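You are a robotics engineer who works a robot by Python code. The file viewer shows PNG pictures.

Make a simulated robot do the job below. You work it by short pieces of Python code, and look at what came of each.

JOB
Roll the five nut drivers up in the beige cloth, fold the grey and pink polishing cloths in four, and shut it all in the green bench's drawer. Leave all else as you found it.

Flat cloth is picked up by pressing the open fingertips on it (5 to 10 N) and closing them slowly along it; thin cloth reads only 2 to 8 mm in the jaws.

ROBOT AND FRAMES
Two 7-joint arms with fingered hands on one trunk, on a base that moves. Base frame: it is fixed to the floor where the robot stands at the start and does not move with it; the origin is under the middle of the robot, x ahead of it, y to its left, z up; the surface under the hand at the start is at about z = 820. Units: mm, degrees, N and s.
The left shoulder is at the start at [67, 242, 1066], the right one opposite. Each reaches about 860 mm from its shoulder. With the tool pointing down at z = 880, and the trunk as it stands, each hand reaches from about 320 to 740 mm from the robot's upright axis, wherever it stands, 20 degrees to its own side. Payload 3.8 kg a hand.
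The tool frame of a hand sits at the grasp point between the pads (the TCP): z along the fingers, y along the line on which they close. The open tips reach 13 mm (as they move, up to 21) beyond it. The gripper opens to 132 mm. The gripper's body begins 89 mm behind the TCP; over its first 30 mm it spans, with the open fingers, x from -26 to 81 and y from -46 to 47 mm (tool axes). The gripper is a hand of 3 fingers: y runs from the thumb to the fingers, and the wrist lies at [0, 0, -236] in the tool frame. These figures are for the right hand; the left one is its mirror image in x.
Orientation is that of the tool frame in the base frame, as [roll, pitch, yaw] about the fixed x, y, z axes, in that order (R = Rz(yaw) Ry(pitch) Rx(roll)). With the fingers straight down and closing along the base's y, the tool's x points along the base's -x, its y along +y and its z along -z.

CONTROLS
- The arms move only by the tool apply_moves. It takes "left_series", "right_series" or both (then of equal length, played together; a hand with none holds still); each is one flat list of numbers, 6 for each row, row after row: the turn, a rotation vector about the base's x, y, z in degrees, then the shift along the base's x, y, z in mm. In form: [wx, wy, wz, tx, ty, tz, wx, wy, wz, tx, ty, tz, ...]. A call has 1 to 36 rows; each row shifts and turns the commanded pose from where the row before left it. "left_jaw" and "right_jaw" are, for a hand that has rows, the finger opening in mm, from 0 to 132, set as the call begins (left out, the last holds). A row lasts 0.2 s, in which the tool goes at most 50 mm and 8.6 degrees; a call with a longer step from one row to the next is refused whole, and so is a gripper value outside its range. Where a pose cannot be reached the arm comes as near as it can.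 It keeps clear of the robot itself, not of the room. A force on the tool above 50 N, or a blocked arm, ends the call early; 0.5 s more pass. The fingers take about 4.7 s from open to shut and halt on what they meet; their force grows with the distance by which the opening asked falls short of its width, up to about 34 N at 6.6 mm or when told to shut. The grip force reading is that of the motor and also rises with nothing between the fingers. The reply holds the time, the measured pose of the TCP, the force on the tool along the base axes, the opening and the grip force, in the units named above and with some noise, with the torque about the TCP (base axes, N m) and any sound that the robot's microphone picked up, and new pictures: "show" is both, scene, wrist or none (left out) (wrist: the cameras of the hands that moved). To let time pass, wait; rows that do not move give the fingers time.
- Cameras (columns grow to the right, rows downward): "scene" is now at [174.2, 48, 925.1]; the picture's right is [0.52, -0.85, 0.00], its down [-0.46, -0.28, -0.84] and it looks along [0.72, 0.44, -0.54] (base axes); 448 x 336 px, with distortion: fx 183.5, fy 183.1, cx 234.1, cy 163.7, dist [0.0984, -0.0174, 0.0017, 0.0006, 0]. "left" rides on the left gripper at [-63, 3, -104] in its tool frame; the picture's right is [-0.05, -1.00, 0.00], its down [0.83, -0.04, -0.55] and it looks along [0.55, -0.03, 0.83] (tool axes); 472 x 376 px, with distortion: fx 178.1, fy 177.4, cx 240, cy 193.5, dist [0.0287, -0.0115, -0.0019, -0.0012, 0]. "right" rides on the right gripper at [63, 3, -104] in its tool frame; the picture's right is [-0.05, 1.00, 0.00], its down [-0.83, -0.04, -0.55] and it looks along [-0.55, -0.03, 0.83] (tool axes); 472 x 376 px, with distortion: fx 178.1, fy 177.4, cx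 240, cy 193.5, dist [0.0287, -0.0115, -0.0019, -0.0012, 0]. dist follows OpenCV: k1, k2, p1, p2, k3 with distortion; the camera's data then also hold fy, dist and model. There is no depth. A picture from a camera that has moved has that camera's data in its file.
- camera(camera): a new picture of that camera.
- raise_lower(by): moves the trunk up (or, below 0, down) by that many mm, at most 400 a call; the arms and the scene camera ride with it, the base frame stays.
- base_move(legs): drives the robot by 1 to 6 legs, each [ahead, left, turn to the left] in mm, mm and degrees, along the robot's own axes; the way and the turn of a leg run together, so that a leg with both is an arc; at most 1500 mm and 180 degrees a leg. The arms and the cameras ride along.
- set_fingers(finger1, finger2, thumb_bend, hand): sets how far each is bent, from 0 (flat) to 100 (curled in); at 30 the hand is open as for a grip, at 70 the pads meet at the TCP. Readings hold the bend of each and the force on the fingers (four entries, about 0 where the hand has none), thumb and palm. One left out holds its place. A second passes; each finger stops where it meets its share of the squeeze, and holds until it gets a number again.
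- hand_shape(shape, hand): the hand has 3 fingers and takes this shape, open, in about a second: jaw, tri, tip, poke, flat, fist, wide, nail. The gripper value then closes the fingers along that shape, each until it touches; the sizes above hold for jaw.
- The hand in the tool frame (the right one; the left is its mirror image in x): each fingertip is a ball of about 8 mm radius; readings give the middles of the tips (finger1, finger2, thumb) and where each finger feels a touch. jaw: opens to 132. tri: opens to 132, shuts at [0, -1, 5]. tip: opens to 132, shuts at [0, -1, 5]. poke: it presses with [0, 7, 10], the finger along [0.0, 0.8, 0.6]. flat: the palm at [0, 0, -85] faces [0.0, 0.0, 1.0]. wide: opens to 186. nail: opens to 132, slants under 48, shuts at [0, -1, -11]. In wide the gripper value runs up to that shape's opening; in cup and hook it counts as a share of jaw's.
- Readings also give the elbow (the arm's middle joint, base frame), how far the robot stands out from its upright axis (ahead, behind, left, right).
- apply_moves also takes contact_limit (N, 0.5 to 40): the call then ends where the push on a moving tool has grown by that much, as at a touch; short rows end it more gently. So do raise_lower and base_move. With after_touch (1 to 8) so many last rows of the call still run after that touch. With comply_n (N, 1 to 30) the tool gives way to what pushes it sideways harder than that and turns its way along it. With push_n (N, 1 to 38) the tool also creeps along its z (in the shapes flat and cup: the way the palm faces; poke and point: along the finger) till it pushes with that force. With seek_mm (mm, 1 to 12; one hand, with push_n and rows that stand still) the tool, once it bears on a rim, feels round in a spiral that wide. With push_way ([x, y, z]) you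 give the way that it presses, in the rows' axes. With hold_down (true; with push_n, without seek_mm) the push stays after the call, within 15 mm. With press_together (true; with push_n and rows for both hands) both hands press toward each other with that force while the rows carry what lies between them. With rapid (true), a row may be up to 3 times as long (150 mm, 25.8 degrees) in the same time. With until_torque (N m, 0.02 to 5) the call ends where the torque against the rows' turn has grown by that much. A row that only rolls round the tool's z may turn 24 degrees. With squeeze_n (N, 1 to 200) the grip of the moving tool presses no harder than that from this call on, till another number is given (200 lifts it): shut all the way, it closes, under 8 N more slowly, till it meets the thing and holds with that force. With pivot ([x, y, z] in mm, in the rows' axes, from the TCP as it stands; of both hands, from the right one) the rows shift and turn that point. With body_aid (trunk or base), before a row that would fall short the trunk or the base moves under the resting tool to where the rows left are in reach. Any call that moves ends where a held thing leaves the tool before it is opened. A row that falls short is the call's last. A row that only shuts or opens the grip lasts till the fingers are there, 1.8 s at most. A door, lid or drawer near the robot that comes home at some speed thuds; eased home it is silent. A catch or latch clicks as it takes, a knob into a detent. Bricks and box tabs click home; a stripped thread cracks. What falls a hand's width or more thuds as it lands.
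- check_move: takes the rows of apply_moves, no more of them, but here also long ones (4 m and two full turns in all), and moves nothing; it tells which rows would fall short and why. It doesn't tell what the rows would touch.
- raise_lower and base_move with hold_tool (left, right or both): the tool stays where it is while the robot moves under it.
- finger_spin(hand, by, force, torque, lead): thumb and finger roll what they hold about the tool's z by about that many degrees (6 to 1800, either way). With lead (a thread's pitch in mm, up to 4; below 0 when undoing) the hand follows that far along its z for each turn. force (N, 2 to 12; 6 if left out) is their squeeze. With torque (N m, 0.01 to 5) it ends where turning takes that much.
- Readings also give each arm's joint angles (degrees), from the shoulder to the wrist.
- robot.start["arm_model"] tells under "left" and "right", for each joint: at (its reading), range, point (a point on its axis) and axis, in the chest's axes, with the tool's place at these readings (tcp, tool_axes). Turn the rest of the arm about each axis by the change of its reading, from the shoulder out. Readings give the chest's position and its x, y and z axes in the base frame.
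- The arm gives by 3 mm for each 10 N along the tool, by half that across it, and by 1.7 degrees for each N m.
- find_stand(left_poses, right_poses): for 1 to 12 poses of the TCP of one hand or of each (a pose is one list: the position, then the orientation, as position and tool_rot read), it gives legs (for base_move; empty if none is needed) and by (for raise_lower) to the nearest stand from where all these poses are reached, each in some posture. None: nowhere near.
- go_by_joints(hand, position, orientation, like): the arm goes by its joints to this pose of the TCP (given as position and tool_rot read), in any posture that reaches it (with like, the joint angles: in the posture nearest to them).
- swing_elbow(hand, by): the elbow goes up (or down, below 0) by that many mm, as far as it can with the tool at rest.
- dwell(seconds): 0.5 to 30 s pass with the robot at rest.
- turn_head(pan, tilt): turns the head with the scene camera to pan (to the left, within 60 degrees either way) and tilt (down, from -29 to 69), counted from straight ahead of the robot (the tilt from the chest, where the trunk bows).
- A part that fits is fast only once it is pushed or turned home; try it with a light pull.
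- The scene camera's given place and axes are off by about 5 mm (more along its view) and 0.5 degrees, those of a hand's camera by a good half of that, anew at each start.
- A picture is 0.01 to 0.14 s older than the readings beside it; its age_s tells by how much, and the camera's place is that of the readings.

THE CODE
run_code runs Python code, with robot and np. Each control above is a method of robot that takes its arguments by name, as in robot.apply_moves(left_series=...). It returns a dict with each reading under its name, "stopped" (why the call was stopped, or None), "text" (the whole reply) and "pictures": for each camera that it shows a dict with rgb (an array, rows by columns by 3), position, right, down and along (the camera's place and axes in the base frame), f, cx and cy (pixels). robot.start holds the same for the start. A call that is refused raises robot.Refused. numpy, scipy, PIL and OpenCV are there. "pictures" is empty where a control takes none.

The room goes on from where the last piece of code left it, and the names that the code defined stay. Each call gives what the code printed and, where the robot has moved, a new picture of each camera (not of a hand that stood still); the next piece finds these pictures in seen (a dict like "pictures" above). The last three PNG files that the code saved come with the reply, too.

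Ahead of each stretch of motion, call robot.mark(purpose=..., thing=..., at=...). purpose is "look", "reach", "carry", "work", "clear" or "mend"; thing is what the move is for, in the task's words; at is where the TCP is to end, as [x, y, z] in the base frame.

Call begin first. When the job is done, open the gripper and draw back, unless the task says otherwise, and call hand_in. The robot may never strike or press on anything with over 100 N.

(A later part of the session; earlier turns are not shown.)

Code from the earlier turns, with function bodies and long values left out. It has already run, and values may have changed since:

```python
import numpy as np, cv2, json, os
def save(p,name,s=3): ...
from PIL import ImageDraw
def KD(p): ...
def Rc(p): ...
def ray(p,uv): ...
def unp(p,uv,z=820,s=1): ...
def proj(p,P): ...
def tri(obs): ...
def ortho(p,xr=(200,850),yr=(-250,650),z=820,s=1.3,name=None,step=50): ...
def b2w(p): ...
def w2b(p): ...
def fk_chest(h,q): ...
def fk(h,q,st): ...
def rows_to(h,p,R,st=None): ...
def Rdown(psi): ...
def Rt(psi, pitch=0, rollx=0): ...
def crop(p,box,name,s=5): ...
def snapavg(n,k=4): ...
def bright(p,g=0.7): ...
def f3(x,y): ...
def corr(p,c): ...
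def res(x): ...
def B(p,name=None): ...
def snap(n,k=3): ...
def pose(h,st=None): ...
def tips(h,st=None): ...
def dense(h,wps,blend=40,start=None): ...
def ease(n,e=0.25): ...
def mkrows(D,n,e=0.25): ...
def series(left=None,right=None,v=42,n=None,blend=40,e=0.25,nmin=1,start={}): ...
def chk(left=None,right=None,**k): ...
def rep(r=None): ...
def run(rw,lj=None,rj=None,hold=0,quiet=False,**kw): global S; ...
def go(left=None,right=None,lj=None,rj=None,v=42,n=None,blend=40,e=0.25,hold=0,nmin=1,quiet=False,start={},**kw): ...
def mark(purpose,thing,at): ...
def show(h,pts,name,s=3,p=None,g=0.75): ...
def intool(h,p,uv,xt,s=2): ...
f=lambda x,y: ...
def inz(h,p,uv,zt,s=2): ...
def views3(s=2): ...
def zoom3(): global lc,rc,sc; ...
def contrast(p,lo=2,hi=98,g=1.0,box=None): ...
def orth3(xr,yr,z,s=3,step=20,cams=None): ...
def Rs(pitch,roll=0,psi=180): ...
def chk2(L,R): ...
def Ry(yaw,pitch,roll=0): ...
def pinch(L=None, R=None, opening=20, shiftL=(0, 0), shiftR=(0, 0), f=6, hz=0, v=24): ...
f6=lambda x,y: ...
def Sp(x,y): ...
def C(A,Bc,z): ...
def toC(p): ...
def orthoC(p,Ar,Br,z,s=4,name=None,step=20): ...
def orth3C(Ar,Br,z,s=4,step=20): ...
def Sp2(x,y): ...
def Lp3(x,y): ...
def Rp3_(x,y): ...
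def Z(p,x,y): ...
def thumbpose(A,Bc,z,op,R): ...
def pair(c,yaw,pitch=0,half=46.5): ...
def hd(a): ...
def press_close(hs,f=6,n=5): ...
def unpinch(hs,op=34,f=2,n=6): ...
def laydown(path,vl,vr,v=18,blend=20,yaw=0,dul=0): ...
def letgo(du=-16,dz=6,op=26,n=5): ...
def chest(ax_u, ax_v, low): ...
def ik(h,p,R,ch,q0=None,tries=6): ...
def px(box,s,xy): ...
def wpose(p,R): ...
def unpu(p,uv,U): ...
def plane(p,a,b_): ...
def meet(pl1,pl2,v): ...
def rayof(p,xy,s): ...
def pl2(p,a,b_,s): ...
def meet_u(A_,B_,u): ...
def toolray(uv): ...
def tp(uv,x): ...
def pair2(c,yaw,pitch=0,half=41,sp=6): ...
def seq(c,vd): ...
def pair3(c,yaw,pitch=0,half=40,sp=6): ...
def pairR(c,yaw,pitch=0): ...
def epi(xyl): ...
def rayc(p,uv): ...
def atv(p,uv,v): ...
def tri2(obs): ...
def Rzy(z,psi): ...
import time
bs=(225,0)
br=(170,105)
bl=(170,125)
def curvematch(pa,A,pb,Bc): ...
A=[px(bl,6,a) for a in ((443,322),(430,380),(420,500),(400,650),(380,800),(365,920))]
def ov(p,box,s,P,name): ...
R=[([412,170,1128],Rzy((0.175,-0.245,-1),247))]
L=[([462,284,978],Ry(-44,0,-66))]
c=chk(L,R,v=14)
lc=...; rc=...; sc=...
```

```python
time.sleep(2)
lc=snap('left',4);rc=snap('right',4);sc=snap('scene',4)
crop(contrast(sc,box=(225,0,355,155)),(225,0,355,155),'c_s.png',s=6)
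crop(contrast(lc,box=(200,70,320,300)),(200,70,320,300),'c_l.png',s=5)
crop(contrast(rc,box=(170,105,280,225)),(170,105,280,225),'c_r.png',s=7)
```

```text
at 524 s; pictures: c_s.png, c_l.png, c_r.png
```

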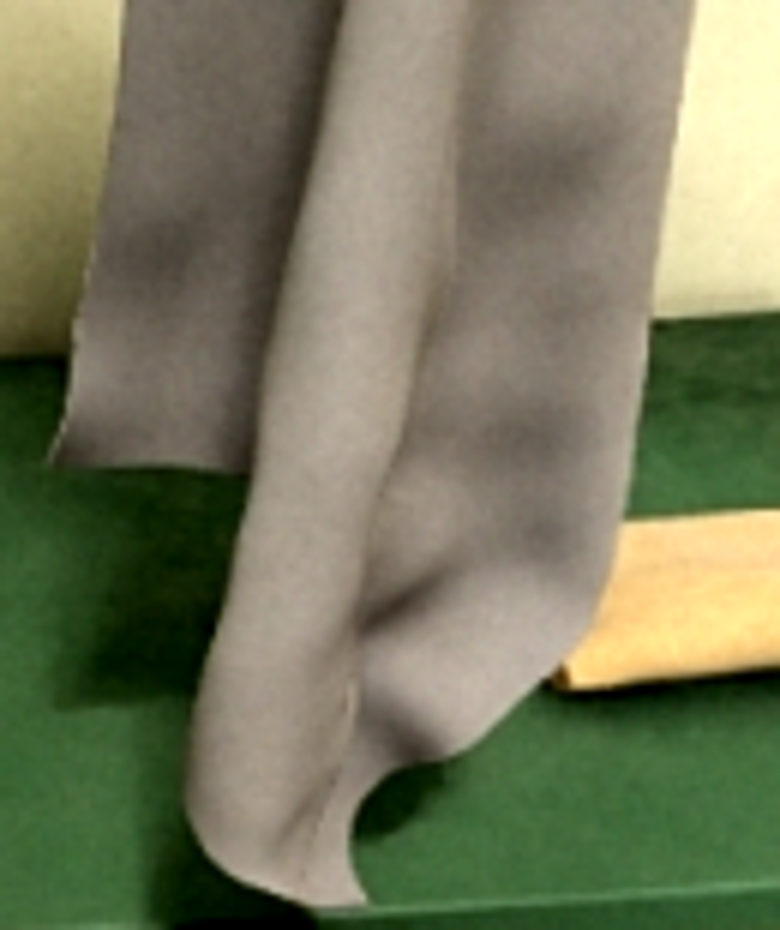

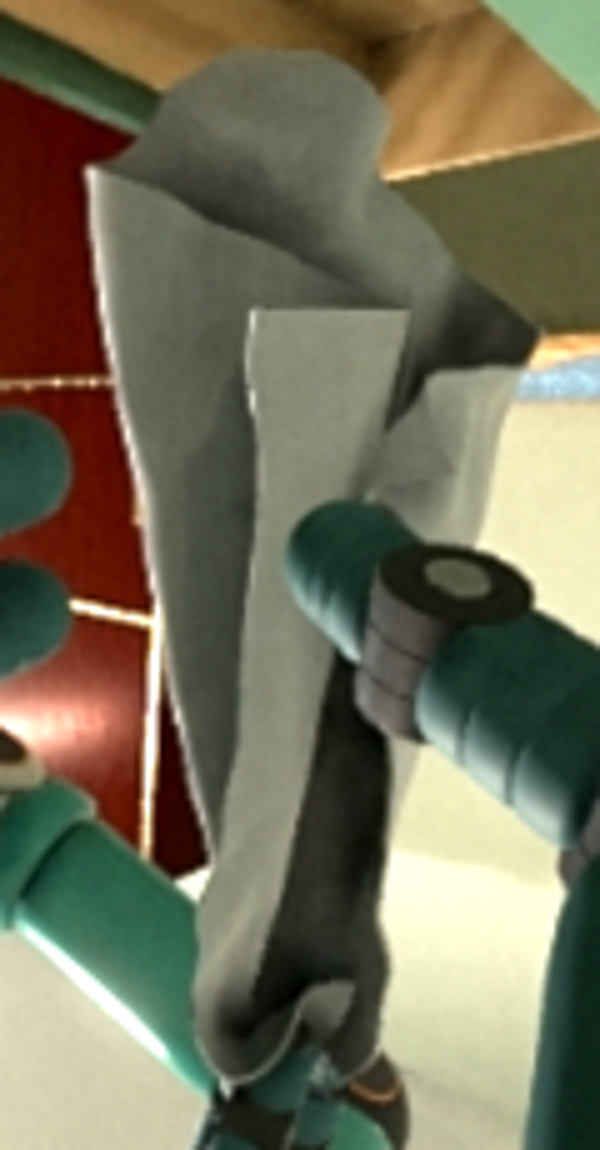

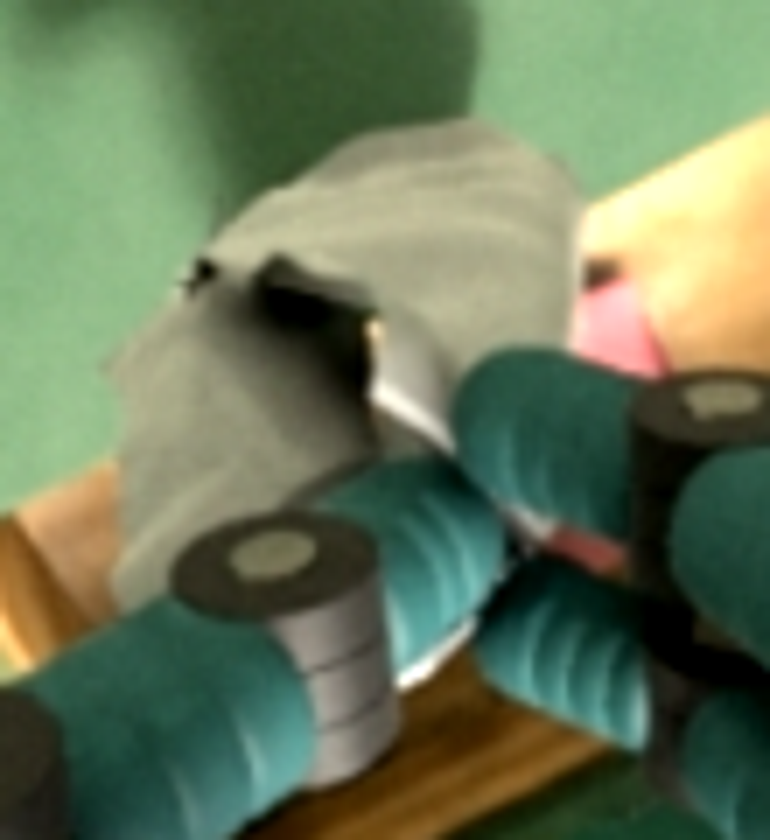

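```python
bs=(225,0);br=(170,105);bl=(200,70)
print('D',tri2([(lc,px(bl,5,(252,310))),(sc,px(bs,6,(50,466)))]),tri2([(lc,px(bl,5,(252,310))),(rc,px(br,7,(107,370)))]))
print('side');curvematch(sc,[px(bs,6,b) for b in ((68,400),(78,310),(100,200),(120,50))],lc,[px(bl,5,a) for a in ((252,310),(250,390),(258,450),(250,600),(238,760),(205,900))])
print('bottom');curvematch(sc,[px(bs,6,b) for b in ((100,466),(150,466),(200,468),(245,473))],lc,[px(bl,5,a) for a in ((252,310),(408,310))])
for a in ((300,310),(350,310),(408,310)):
    for b in ((100,466),(150,466),(200,468),(245,473)):
        print(a,b,tri2([(lc,px(bl,5,a)),(sc,px(bs,6,b))]))
print('T',tri2([(lc,px(bl,5,(362,495))),(rc,px(br,7,(185,280)))]))
print(lc['position'])
```

```text
D (array([428.9, 234.4, 931.1]), [0.8, 0.8]) (array([432.4, 234.7, 930.3]), [2.9, 2.9])
side
[235.9  66.2] (array([426.2, 230.4, 946.1]), [0.0, 0.0])
[237.6  51.2] (array([427.3, 228.4, 961.8]), [0.1, 0.1])
[241.2  32.9] (array([424.7, 224.9, 979.8]), [0.0, 0.0])
[244.6   7.9] (array([ 422.7,  222.4, 1000.1]), [0.1, 0.1])
bottom
[241.2  77.2] (array([435. , 222. , 928.8]), [0.0, 0.0])
[249.6  77.2] (array([437.9, 210. , 927.1]), [0.0, 0.0])
[257.9  77.6] (array([439.6, 197.8, 925.3]), [0.0, 0.0])
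[265.4  78.4] (array([435.2, 188.3, 924.5]), [1.1, 1.1])
(300, 310) (100, 466) (array([431.5, 222.8, 929.5]), [0.9, 0.9])
(300, 310) (150, 466) (array([425.6, 213.2, 929.4]), [3.0, 3.0])
(300, 310) (200, 468) (array([419.5, 203.8, 929.2]), [4.8, 4.8])
(300, 310) (245, 473) (array([414. , 195.5, 928.7]), [6.2, 6.2])
(350, 310) (100, 466) (array([440.6, 220.8, 927.8]), [1.3, 1.3])
(350, 310) (150, 466) (array([435. , 210.7, 927.6]), [0.7, 0.7])
(350, 310) (200, 468) (array([429.3, 200.8, 927.3]), [2.5, 2.5])
(350, 310) (245, 473) (array([424.1, 192.1, 926.7]), [3.8, 3.8])
(408, 310) (100, 466) (array([450.7, 218.7, 926. ]), [3.8, 3.8])
(408, 310) (150, 466) (array([445.5, 208.1, 925.7]), [1.8, 1.8])
(408, 310) (200, 468) (array([440.2, 197.6, 925.2]), [0.1, 0.1])
(408, 310) (245, 473) (array([435.3, 188.3, 924.4]), [1.1, 1.1])
T (array([442. , 204.4, 963.9]), [4.0, 4.0])
[542.32 370.68 960.46]
at 524 s; pictures: none, as the robot has not moved
```

```python
RLp=Ry(6,0,-80)
L=[([436,272,966],Ry(-12,0,-76)),([422,252,958],RLp)]
c=chk(L,None,v=20); print(c[:300])
if c.startswith('every'):
    go(left=L,v=20)
    lc=snap('left');sc=snap('scene')
    crop(contrast(sc,box=(195,0,335,155)),(195,0,335,155),'c_s.png',s=6)
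    crop(contrast(lc,box=(160,70,340,300)),(160,70,340,300),'c_l.png',s=4)
```

```text
every row is in reach
t 527.7 stopped: None {}
  left [421.9 252.5 958.1] z [ 0.1  -0.98 -0.17] y [-0.99 -0.1  -0.  ] F [ 0.1 -0.2  0.8] open 28.9 grip 0.0 ff [0.0, 0.0, 0.1, 0.0, 0.0, 0.1] tipz [945.2 969.1 957.7] q [38, 44, -40, 101, -59, 39, 21]
  right [ 410.4  170.  1127.9] z [ 0.17 -0.24 -0.96] y [-0.38 -0.91  0.16] F [-0.2  0.7 -0.4] open 0.0 grip 12.4 ff [0.1, 0.0, 0.0, 0.1, 0.0, 0.0] tipz [1125.3 1120.5 1122.6] q [117, 47, -79, 102, 103, -101, -170]
at 528 s; pictures: scene, left, c_s.png, c_l.png
```

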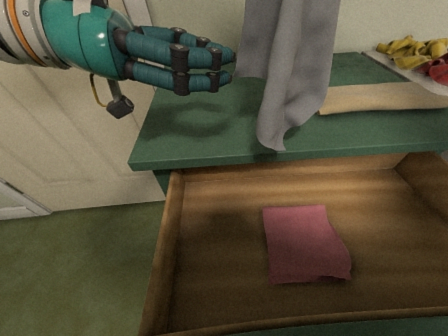

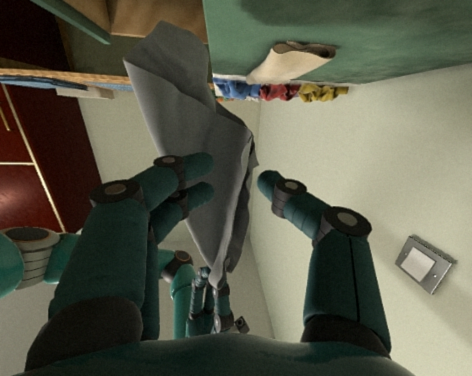

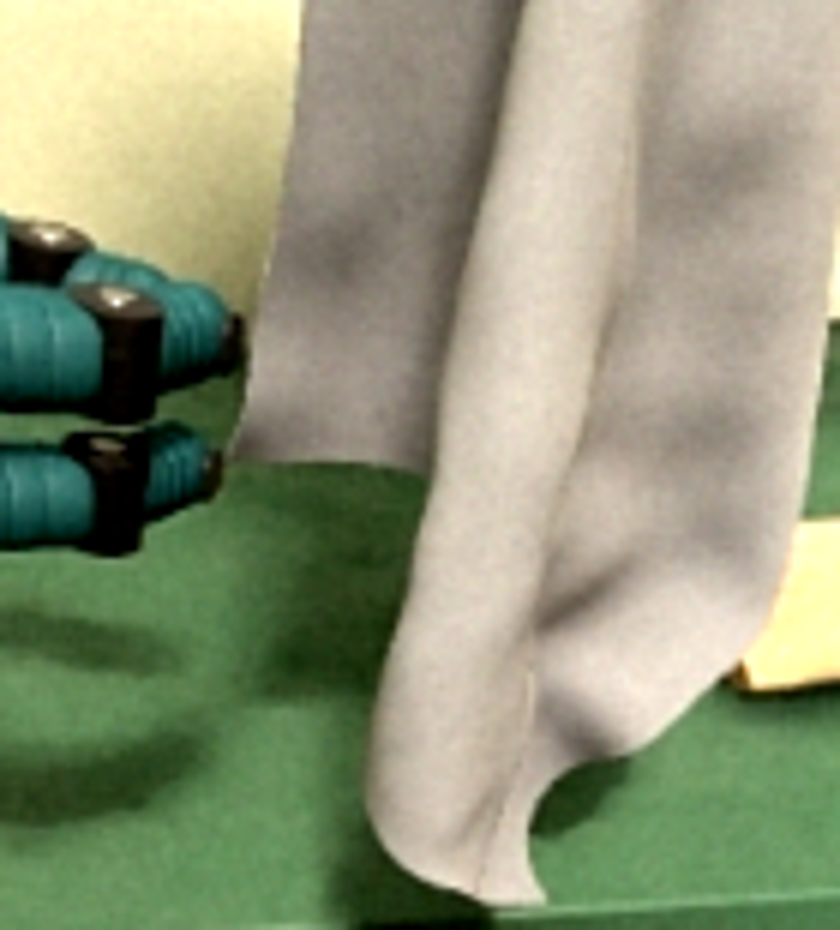

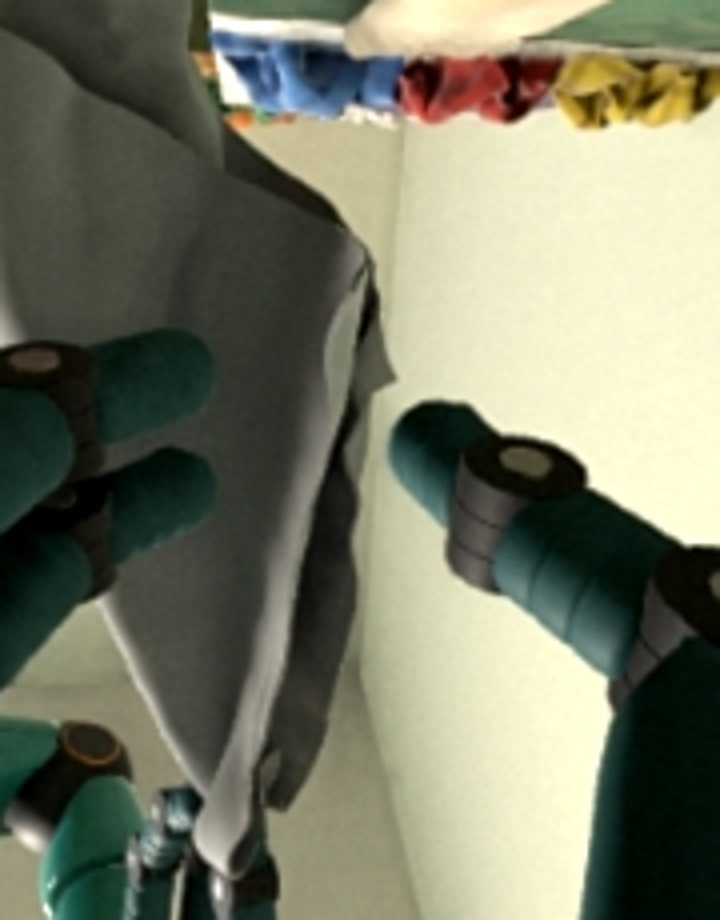

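```python
bs=(195,0);bl=(160,70)
print('D',tri2([(lc,px(bl,4,(362,270))),(sc,px(bs,6,(232,462)))]))
curvematch(sc,[px(bs,6,b) for b in ((245,400),(258,310))],lc,[px(bl,4,a) for a in ((362,270),(330,340),(322,400),(300,500))])
go(left=[([425,232,954],RLp),([426.5,213.5,953],RLp)],v=10,quiet=True)
lc=snap('left',2)
crop(contrast(lc,box=(160,70,340,300)),(160,70,340,300),'c_l.png',s=4)
sc=snap('scene',2);crop(contrast(sc,box=(195,0,335,155)),(195,0,335,155),'c_s.png',s=6)
rep()
```

```text
D (array([433. , 232.7, 928.7]), [2.2, 2.2])
[235.4  66.2] (array([426.7, 230.9, 946. ]), [0.0, 0.0])
[237.6  51.2] (array([424.9, 228.6, 962.6]), [0.0, 0.0])
t 529.1 stopped: None {}
  left [426.6 213.7 952.8] z [ 0.11 -0.98 -0.17] y [-0.99 -0.11 -0.  ] F [-0.1 -0.4  0.7] open 28.9 grip 0.0 ff [0.0, 0.0, 0.0, 0.0, 0.0, 0.1] tipz [940.  963.8 952.3] q [42, 40, -44, 99, -63, 35, 23]
  right [ 410.4  170.1 1127.9] z [ 0.17 -0.24 -0.96] y [-0.38 -0.91  0.16] F [-0.2  0.6 -0.4] open 0.0 grip 12.8 ff [0.0, 0.0, 0.0, 0.0, 0.0, 0.0] tipz [1125.3 1120.5 1122.6] q [117, 47, -79, 102, 103, -101, -170]
at 529 s; pictures: scene, left, c_l.png, c_s.png
```

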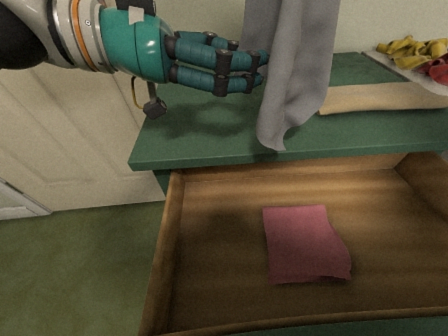

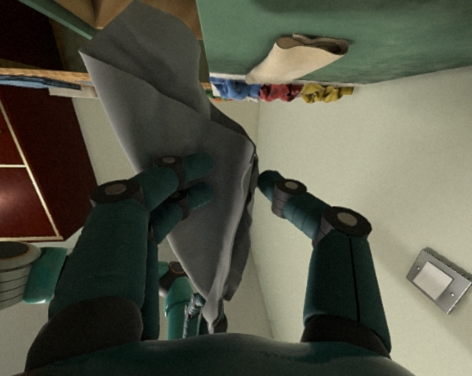

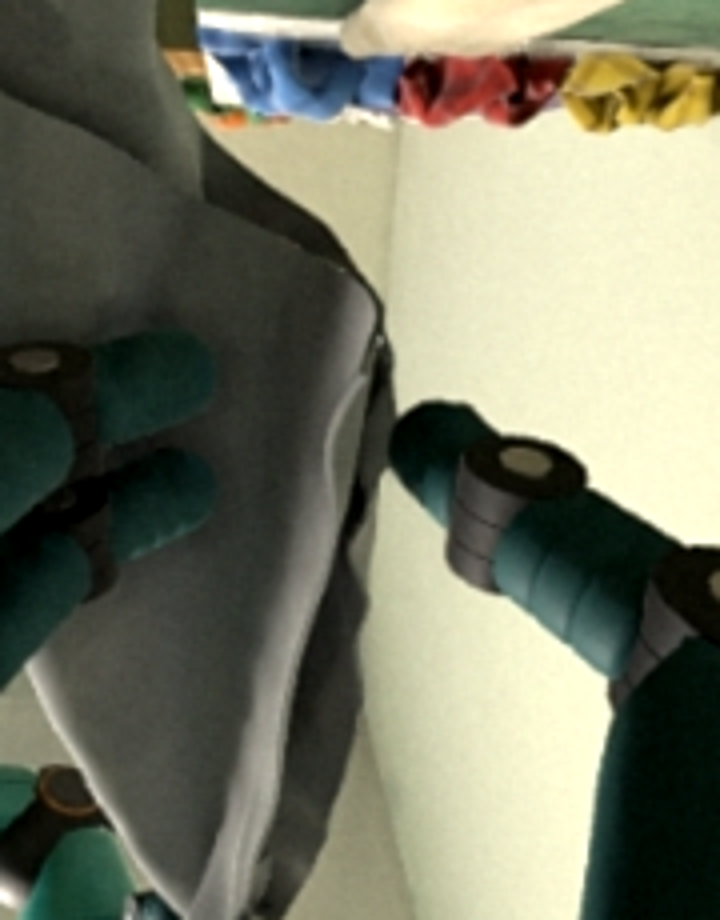

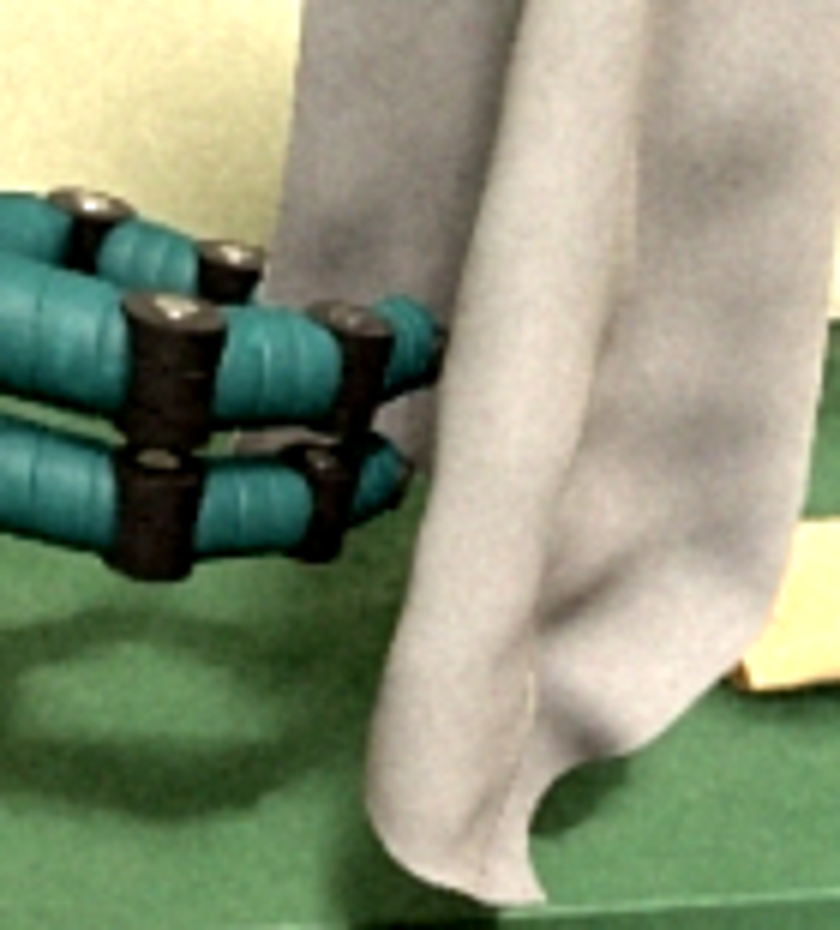

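```python
run({'left':np.zeros((8,6))},lj=0,squeeze_n=12)
T=tips('left'); print(T.round(1), np.linalg.norm((T[0]+T[1])/2-T[2]))
lc=snap('left',2)
crop(contrast(lc,box=(160,70,340,300)),(160,70,340,300),'c_l.png',s=4)
rc=snap('right',2);crop(contrast(rc,box=(120,105,280,235)),(120,105,280,235),'c_r.png',s=6)
```

```text
t 532.4 stopped: None {}
  left [426.5 213.9 953. ] z [ 0.11 -0.98 -0.17] y [-0.99 -0.11 -0.  ] F [-0.4 -0.3  1.1] open 0.0 grip 12.1 ff [0.0, 0.0, 0.1, 0.0, 0.0, 0.0] tipz [940.1 964.3 951.9] q [42, 40, -44, 99, -63, 35, 23]
  right [ 410.5  170.1 1127.8] z [ 0.17 -0.24 -0.96] y [-0.38 -0.91  0.16] F [-0.1  0.6 -0.7] open 0.0 grip 12.5 ff [0.0, 0.0, 0.1, 0.1, 0.1, 0.0] tipz [1125.2 1120.4 1121.8] q [117, 47, -79, 102, 103, -101, -170]
[[421.8 208.7 940.1]
 [422.7 205.  964.3]
 [431.7 209.8 951.9]] 9.896211396287015
at 532 s; pictures: scene, left, c_l.png, c_r.png
```

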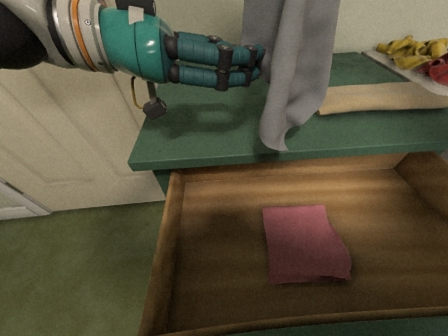

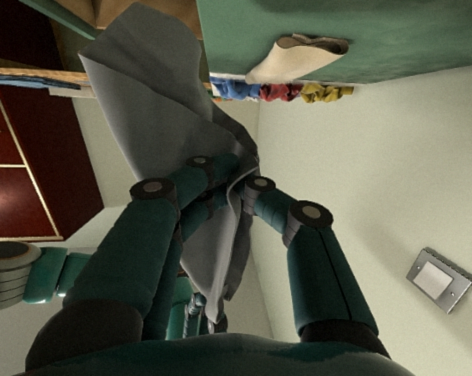

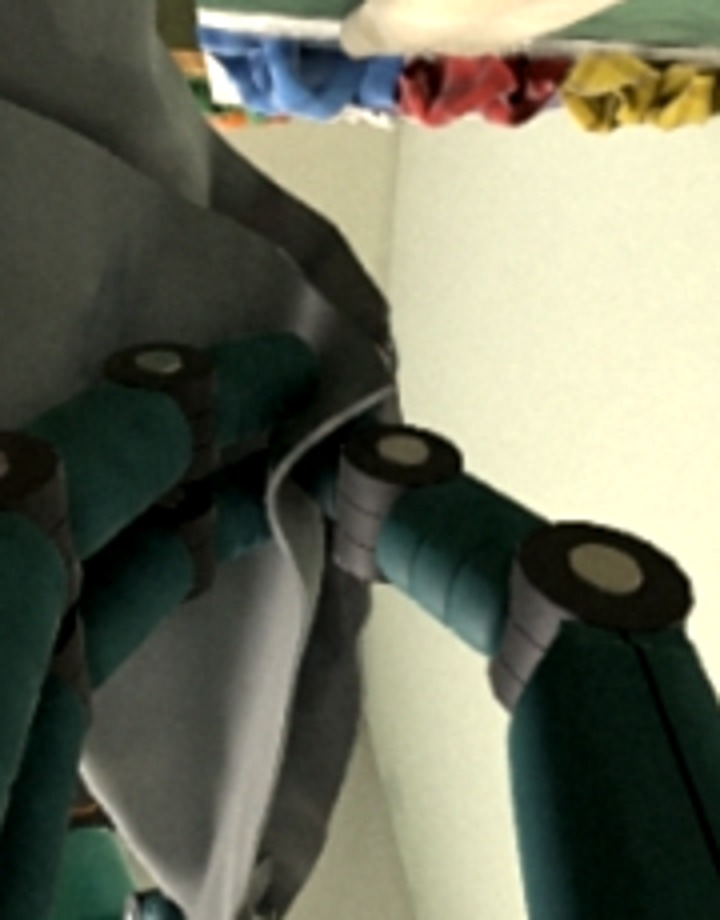

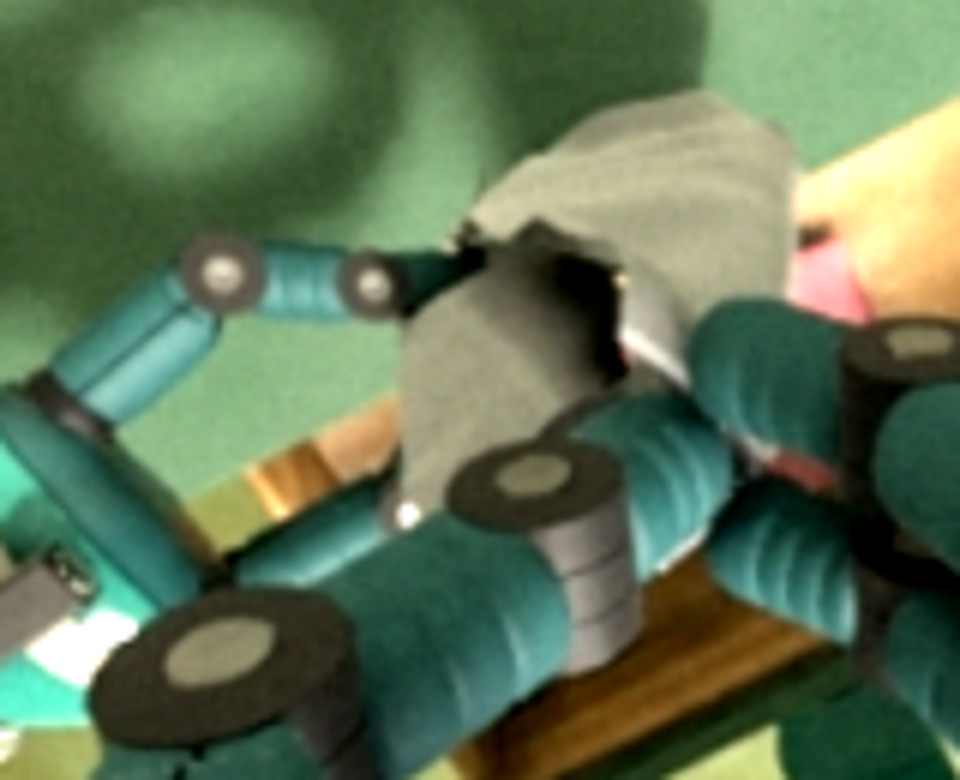

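```python
PR=[(420,156,1122),(428,144,1108),(435,138,1088)]
RRs=[Rzy((0.1,-0.1,-1),225),Rzy((0.1,0.15,-1),200),Ry(0,5,28)]
RLs=[Ry(4,0,-56),Ry(2,3,-33),Ry(0,5,-12)]
L=[];R=[]
for p,Rr,Rl,th in zip(PR,RRs,RLs,(40,66,90)):
    p=np.array(p,float); q=p+172*np.array([0,np.sin(np.radians(th)),-np.cos(np.radians(th))])+[6*(th<50),0,0]
    R.append((p-5*Rr[:,2],Rr)); L.append((q-5*Rl[:,2],Rl))
c=chk(L,R,v=20); print(c[:300])
def pathdist(rw):
    P={h:pose(h)[0]+np.cumsum(np.array([w2b(r[3:]) for r in rw[h]]),0) for h in rw}
    return np.linalg.norm(P['left']-P['right'],axis=1).round(0)
print(pathdist(series(L,R,v=20)))
if c.startswith('every'):
    mark('work','grey polishing cloth (spread it)',L[-1][0])
    go(left=L,right=R,v=20)
    time.sleep(2)
    lc=snap('left');rc=snap('right');sc=snap('scene')
    save(contrast(lc,g=.9),'v_l.png',2); save(contrast(rc,g=.9),'v_r.png',2); save(contrast(sc,g=.9),'v_s.png',2)
```

```text
every row is in reach
[180. 179. 177. 176. 175. 174. 174. 174. 175. 175. 174. 172. 172. 172. 172. 174. 174. 174. 172. 172. 172. 172. 173. 174. 175. 175.]
t 537.9 stopped: None {}
  left [ 434.4  310.7 1092.8] z [ 0.09 -0.2  -0.97] y [-1.   -0.01 -0.09] F [-0.2 -0.4  0.7] open 0.0 grip 11.9 ff [0.0, 0.0, 0.1, 0.0, 0.0, 0.0] tipz [1084.  1088.8 1088.6] q [99, 51, -66, 100, -78, 86, 72]
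  right [ 434.7  135.3 1092.6] z [ 0.08  0.47 -0.88] y [-1.   -0.   -0.09] F [-0.2  0.6 -0.1] open 0.0 grip 12.0 ff [0.0, 0.0, 0.0, 0.0, 0.0, 0.0] tipz [1081.2 1093.4 1089.4] q [96, 73, -73, 106, 118, -67, -128]
at 539 s; pictures: scene, right, left, v_l.png, v_r.png, v_s.png
```

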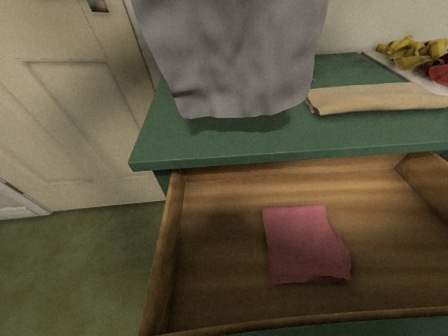

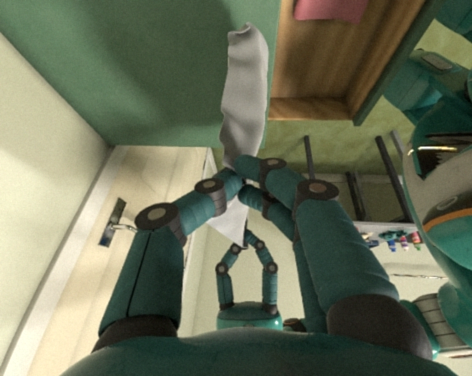

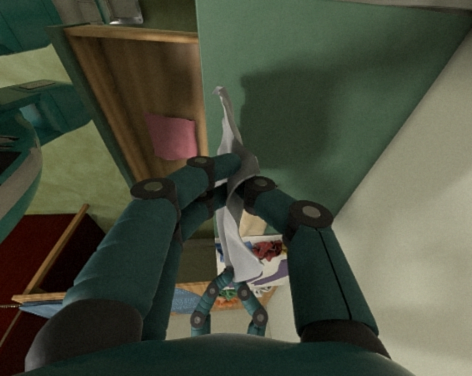

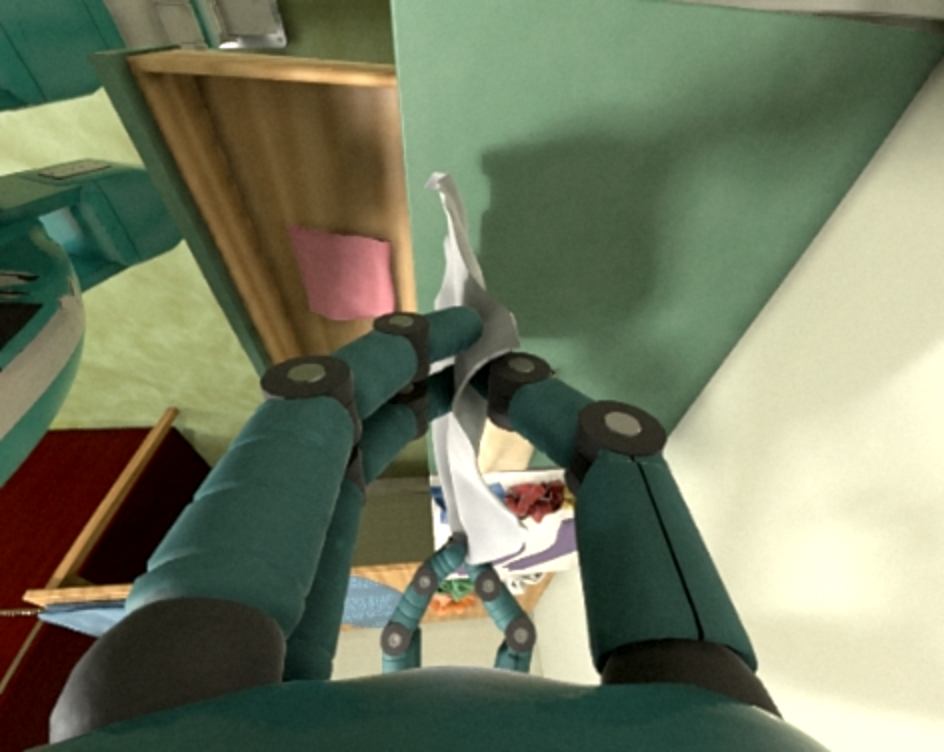

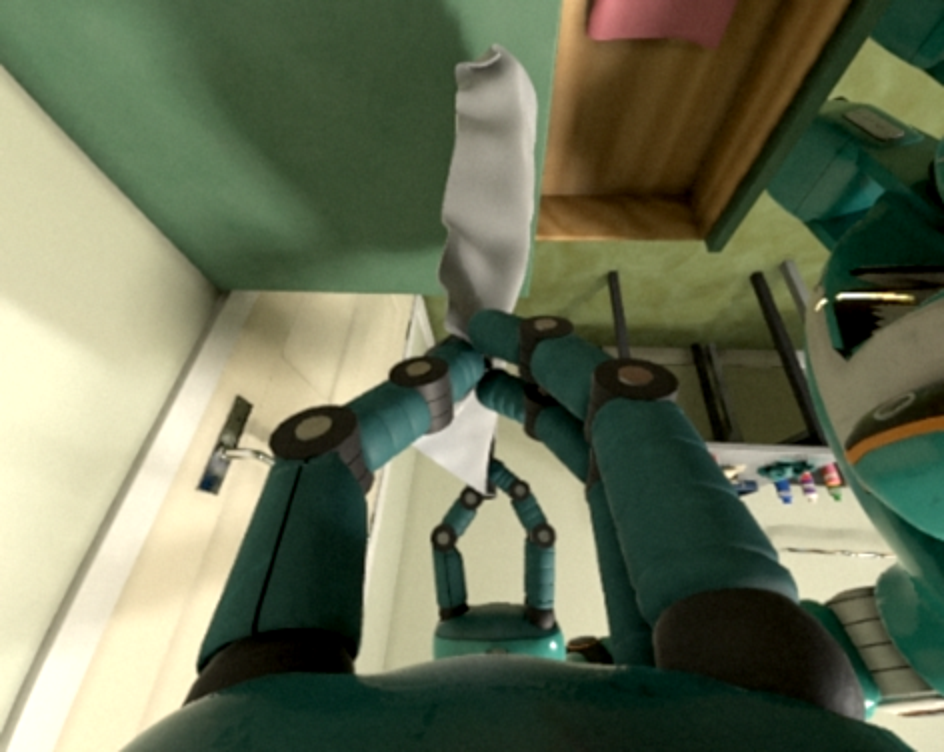

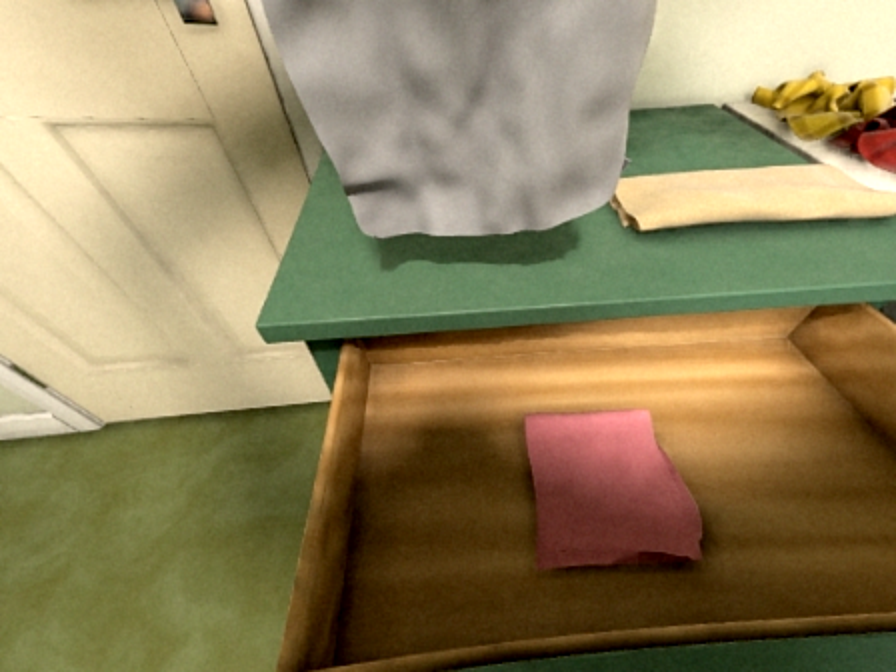

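```python
time.sleep(2)
lc=snap('left',4);rc=snap('right',4);sc=snap('scene',4)
crop(contrast(sc,box=(125,0,335,135)),(125,0,335,135),'c_s.png',s=5)
crop(contrast(lc,box=(190,75,280,300)),(190,75,280,300),'c_l.png',s=5)
crop(contrast(rc,box=(200,10,290,180)),(200,10,290,180),'c_r.png',s=6)
```

```text
at 539 s; pictures: c_s.png, c_l.png, c_r.png
```

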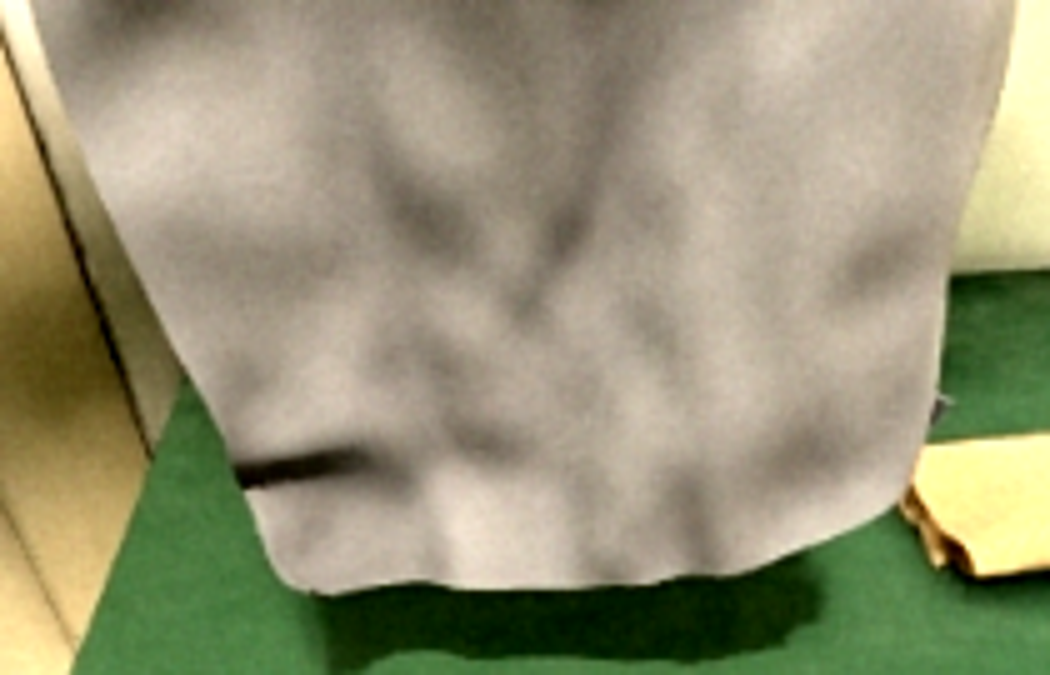

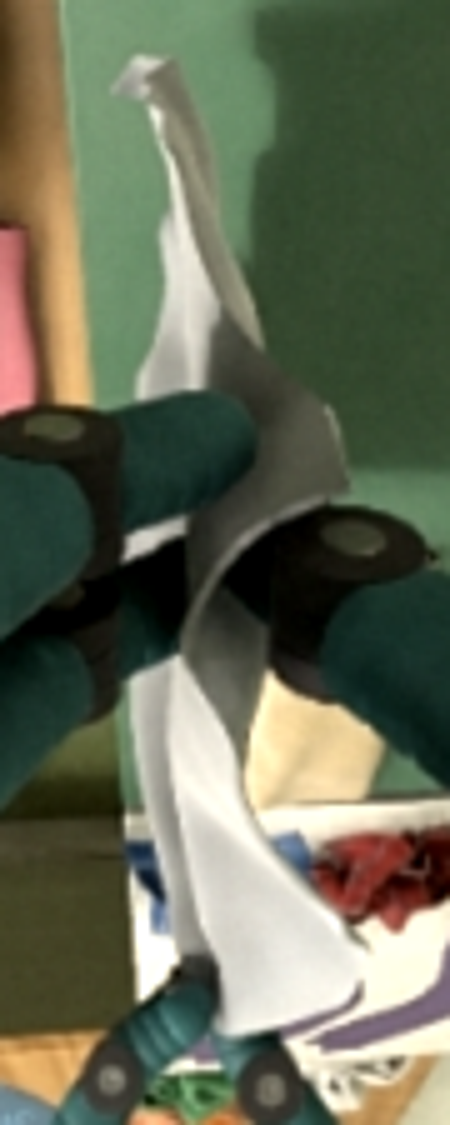

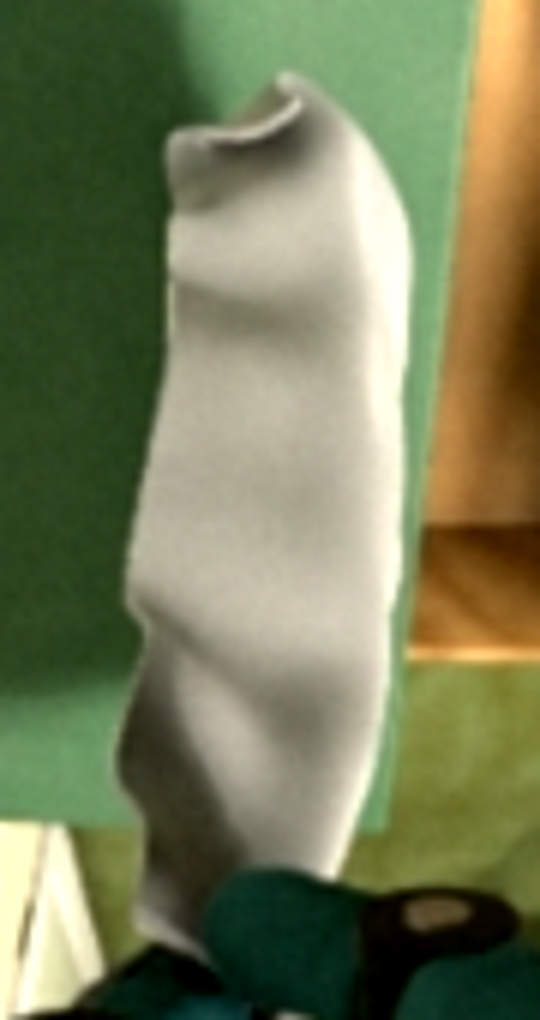

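```python
bs=(125,0);bl=(190,75);br=(200,10)
def atu(p,uv,u):
    d=rayc(p,uv);o=np.array(p['position']);return (o+d*(u-o[0])/d[0]).round(0)
print('left corner',tri2([(sc,px(bs,5,(295,588))),(lc,px(bl,5,(135,58)))]),tri2([(sc,px(bs,5,(315,595))),(lc,px(bl,5,(112,90)))]))
print('right',tri2([(sc,px(bs,5,(895,505))),(rc,px(br,6,(285,72)))]),tri2([(sc,px(bs,5,(948,402))),(rc,px(br,6,(170,135)))]))
for a in ((295,588),(420,583),(550,590),(720,577),(895,505)): print(a,atu(sc,px(bs,5,a),420),atu(sc,px(bs,5,a),430))
for a in ((35,0),(130,250),(240,480),(1015,0),(950,250)): print(a,atu(sc,px(bs,5,a),435))
```

```text
left corner (array([419.9, 311.9, 879.9]), [3.2, 3.2]) (array([412.7, 304.5, 882.3]), [2.5, 2.5])
right (array([441.5, 119.7, 885.6]), [0.0, 0.0]) (array([456.5, 112.5, 914. ]), [6.5, 6.5])
(295, 588) [420. 309. 881.] [430. 311. 875.]
(420, 583) [420. 272. 881.] [430. 272. 875.]
(550, 590) [420. 232. 876.] [430. 231. 870.]
(720, 577) [420. 179. 878.] [430. 176. 871.]
(895, 505) [420. 131. 898.] [430. 126. 892.]
(35, 0) [ 435.  333. 1005.]
(130, 250) [435. 330. 963.]
(240, 480) [435. 320. 907.]
(1015, 0) [ 435.  133. 1002.]
(950, 250) [435. 130. 958.]
at 539 s; pictures: none, as the robot has not moved
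```

```python
def lr(u,z,RLm,RRm,vl=311,vr=136,dur=0,dzr=0):
    return (np.array([u,vl,z])-5*RLm[:,2],RLm),(np.array([u+dur,vr,z+dzr])-5*RRm[:,2],RRm)
W=[lr(520,1075,Ry(0,16,-10),Rzy((0.28,0.38,-0.88),165)),lr(592,1040,Ry(0,26,-8),Rzy((0.42,0.3,-0.86),150))]
L=[w[0] for w in W];R=[w[1] for w in W]
c=chk(L,R,v=20); print(c[:300])
if c.startswith('every'):
    mark('work','grey polishing cloth (fold in half)',L[-1][0])
    go(left=L,right=R,v=20)
    time.sleep(2)
    lc=snap('left');rc=snap('right');sc=snap('scene')
    save(contrast(lc,g=.9),'v_l.png',2); save(contrast(rc,g=.9),'v_r.png',2); crop(contrast(sc,box=(125,0,335,170)),(125,0,335,170),'c_s.png',s=5)
```

```text
every row is in reach
t 542.1 stopped: None {}
  left [ 589.7  311.5 1045.2] z [ 0.44 -0.14 -0.89] y [-0.9   0.   -0.44] F [-0.1 -0.5  0.1] open 0.0 grip 12.1 ff [0.1, 0.0, 0.0, 0.0, 0.0, 0.1] tipz [1036.2 1039.4 1043.1] q [97, 43, -73, 84, -102, 72, 62]
  right [ 590.7  134.5 1043.3] z [ 0.42  0.3  -0.85] y [-0.84  0.49 -0.25] F [-0.4  0.7 -0.2] open 0.0 grip 12.1 ff [0.1, 0.0, 0.0, 0.1, 0.0, 0.0] tipz [1031.7 1043.5 1041.6] q [99, 59, -83, 89, 93, -55, -100]
at 543 s; pictures: scene, right, left, v_l.png, v_r.png, c_s.png
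```

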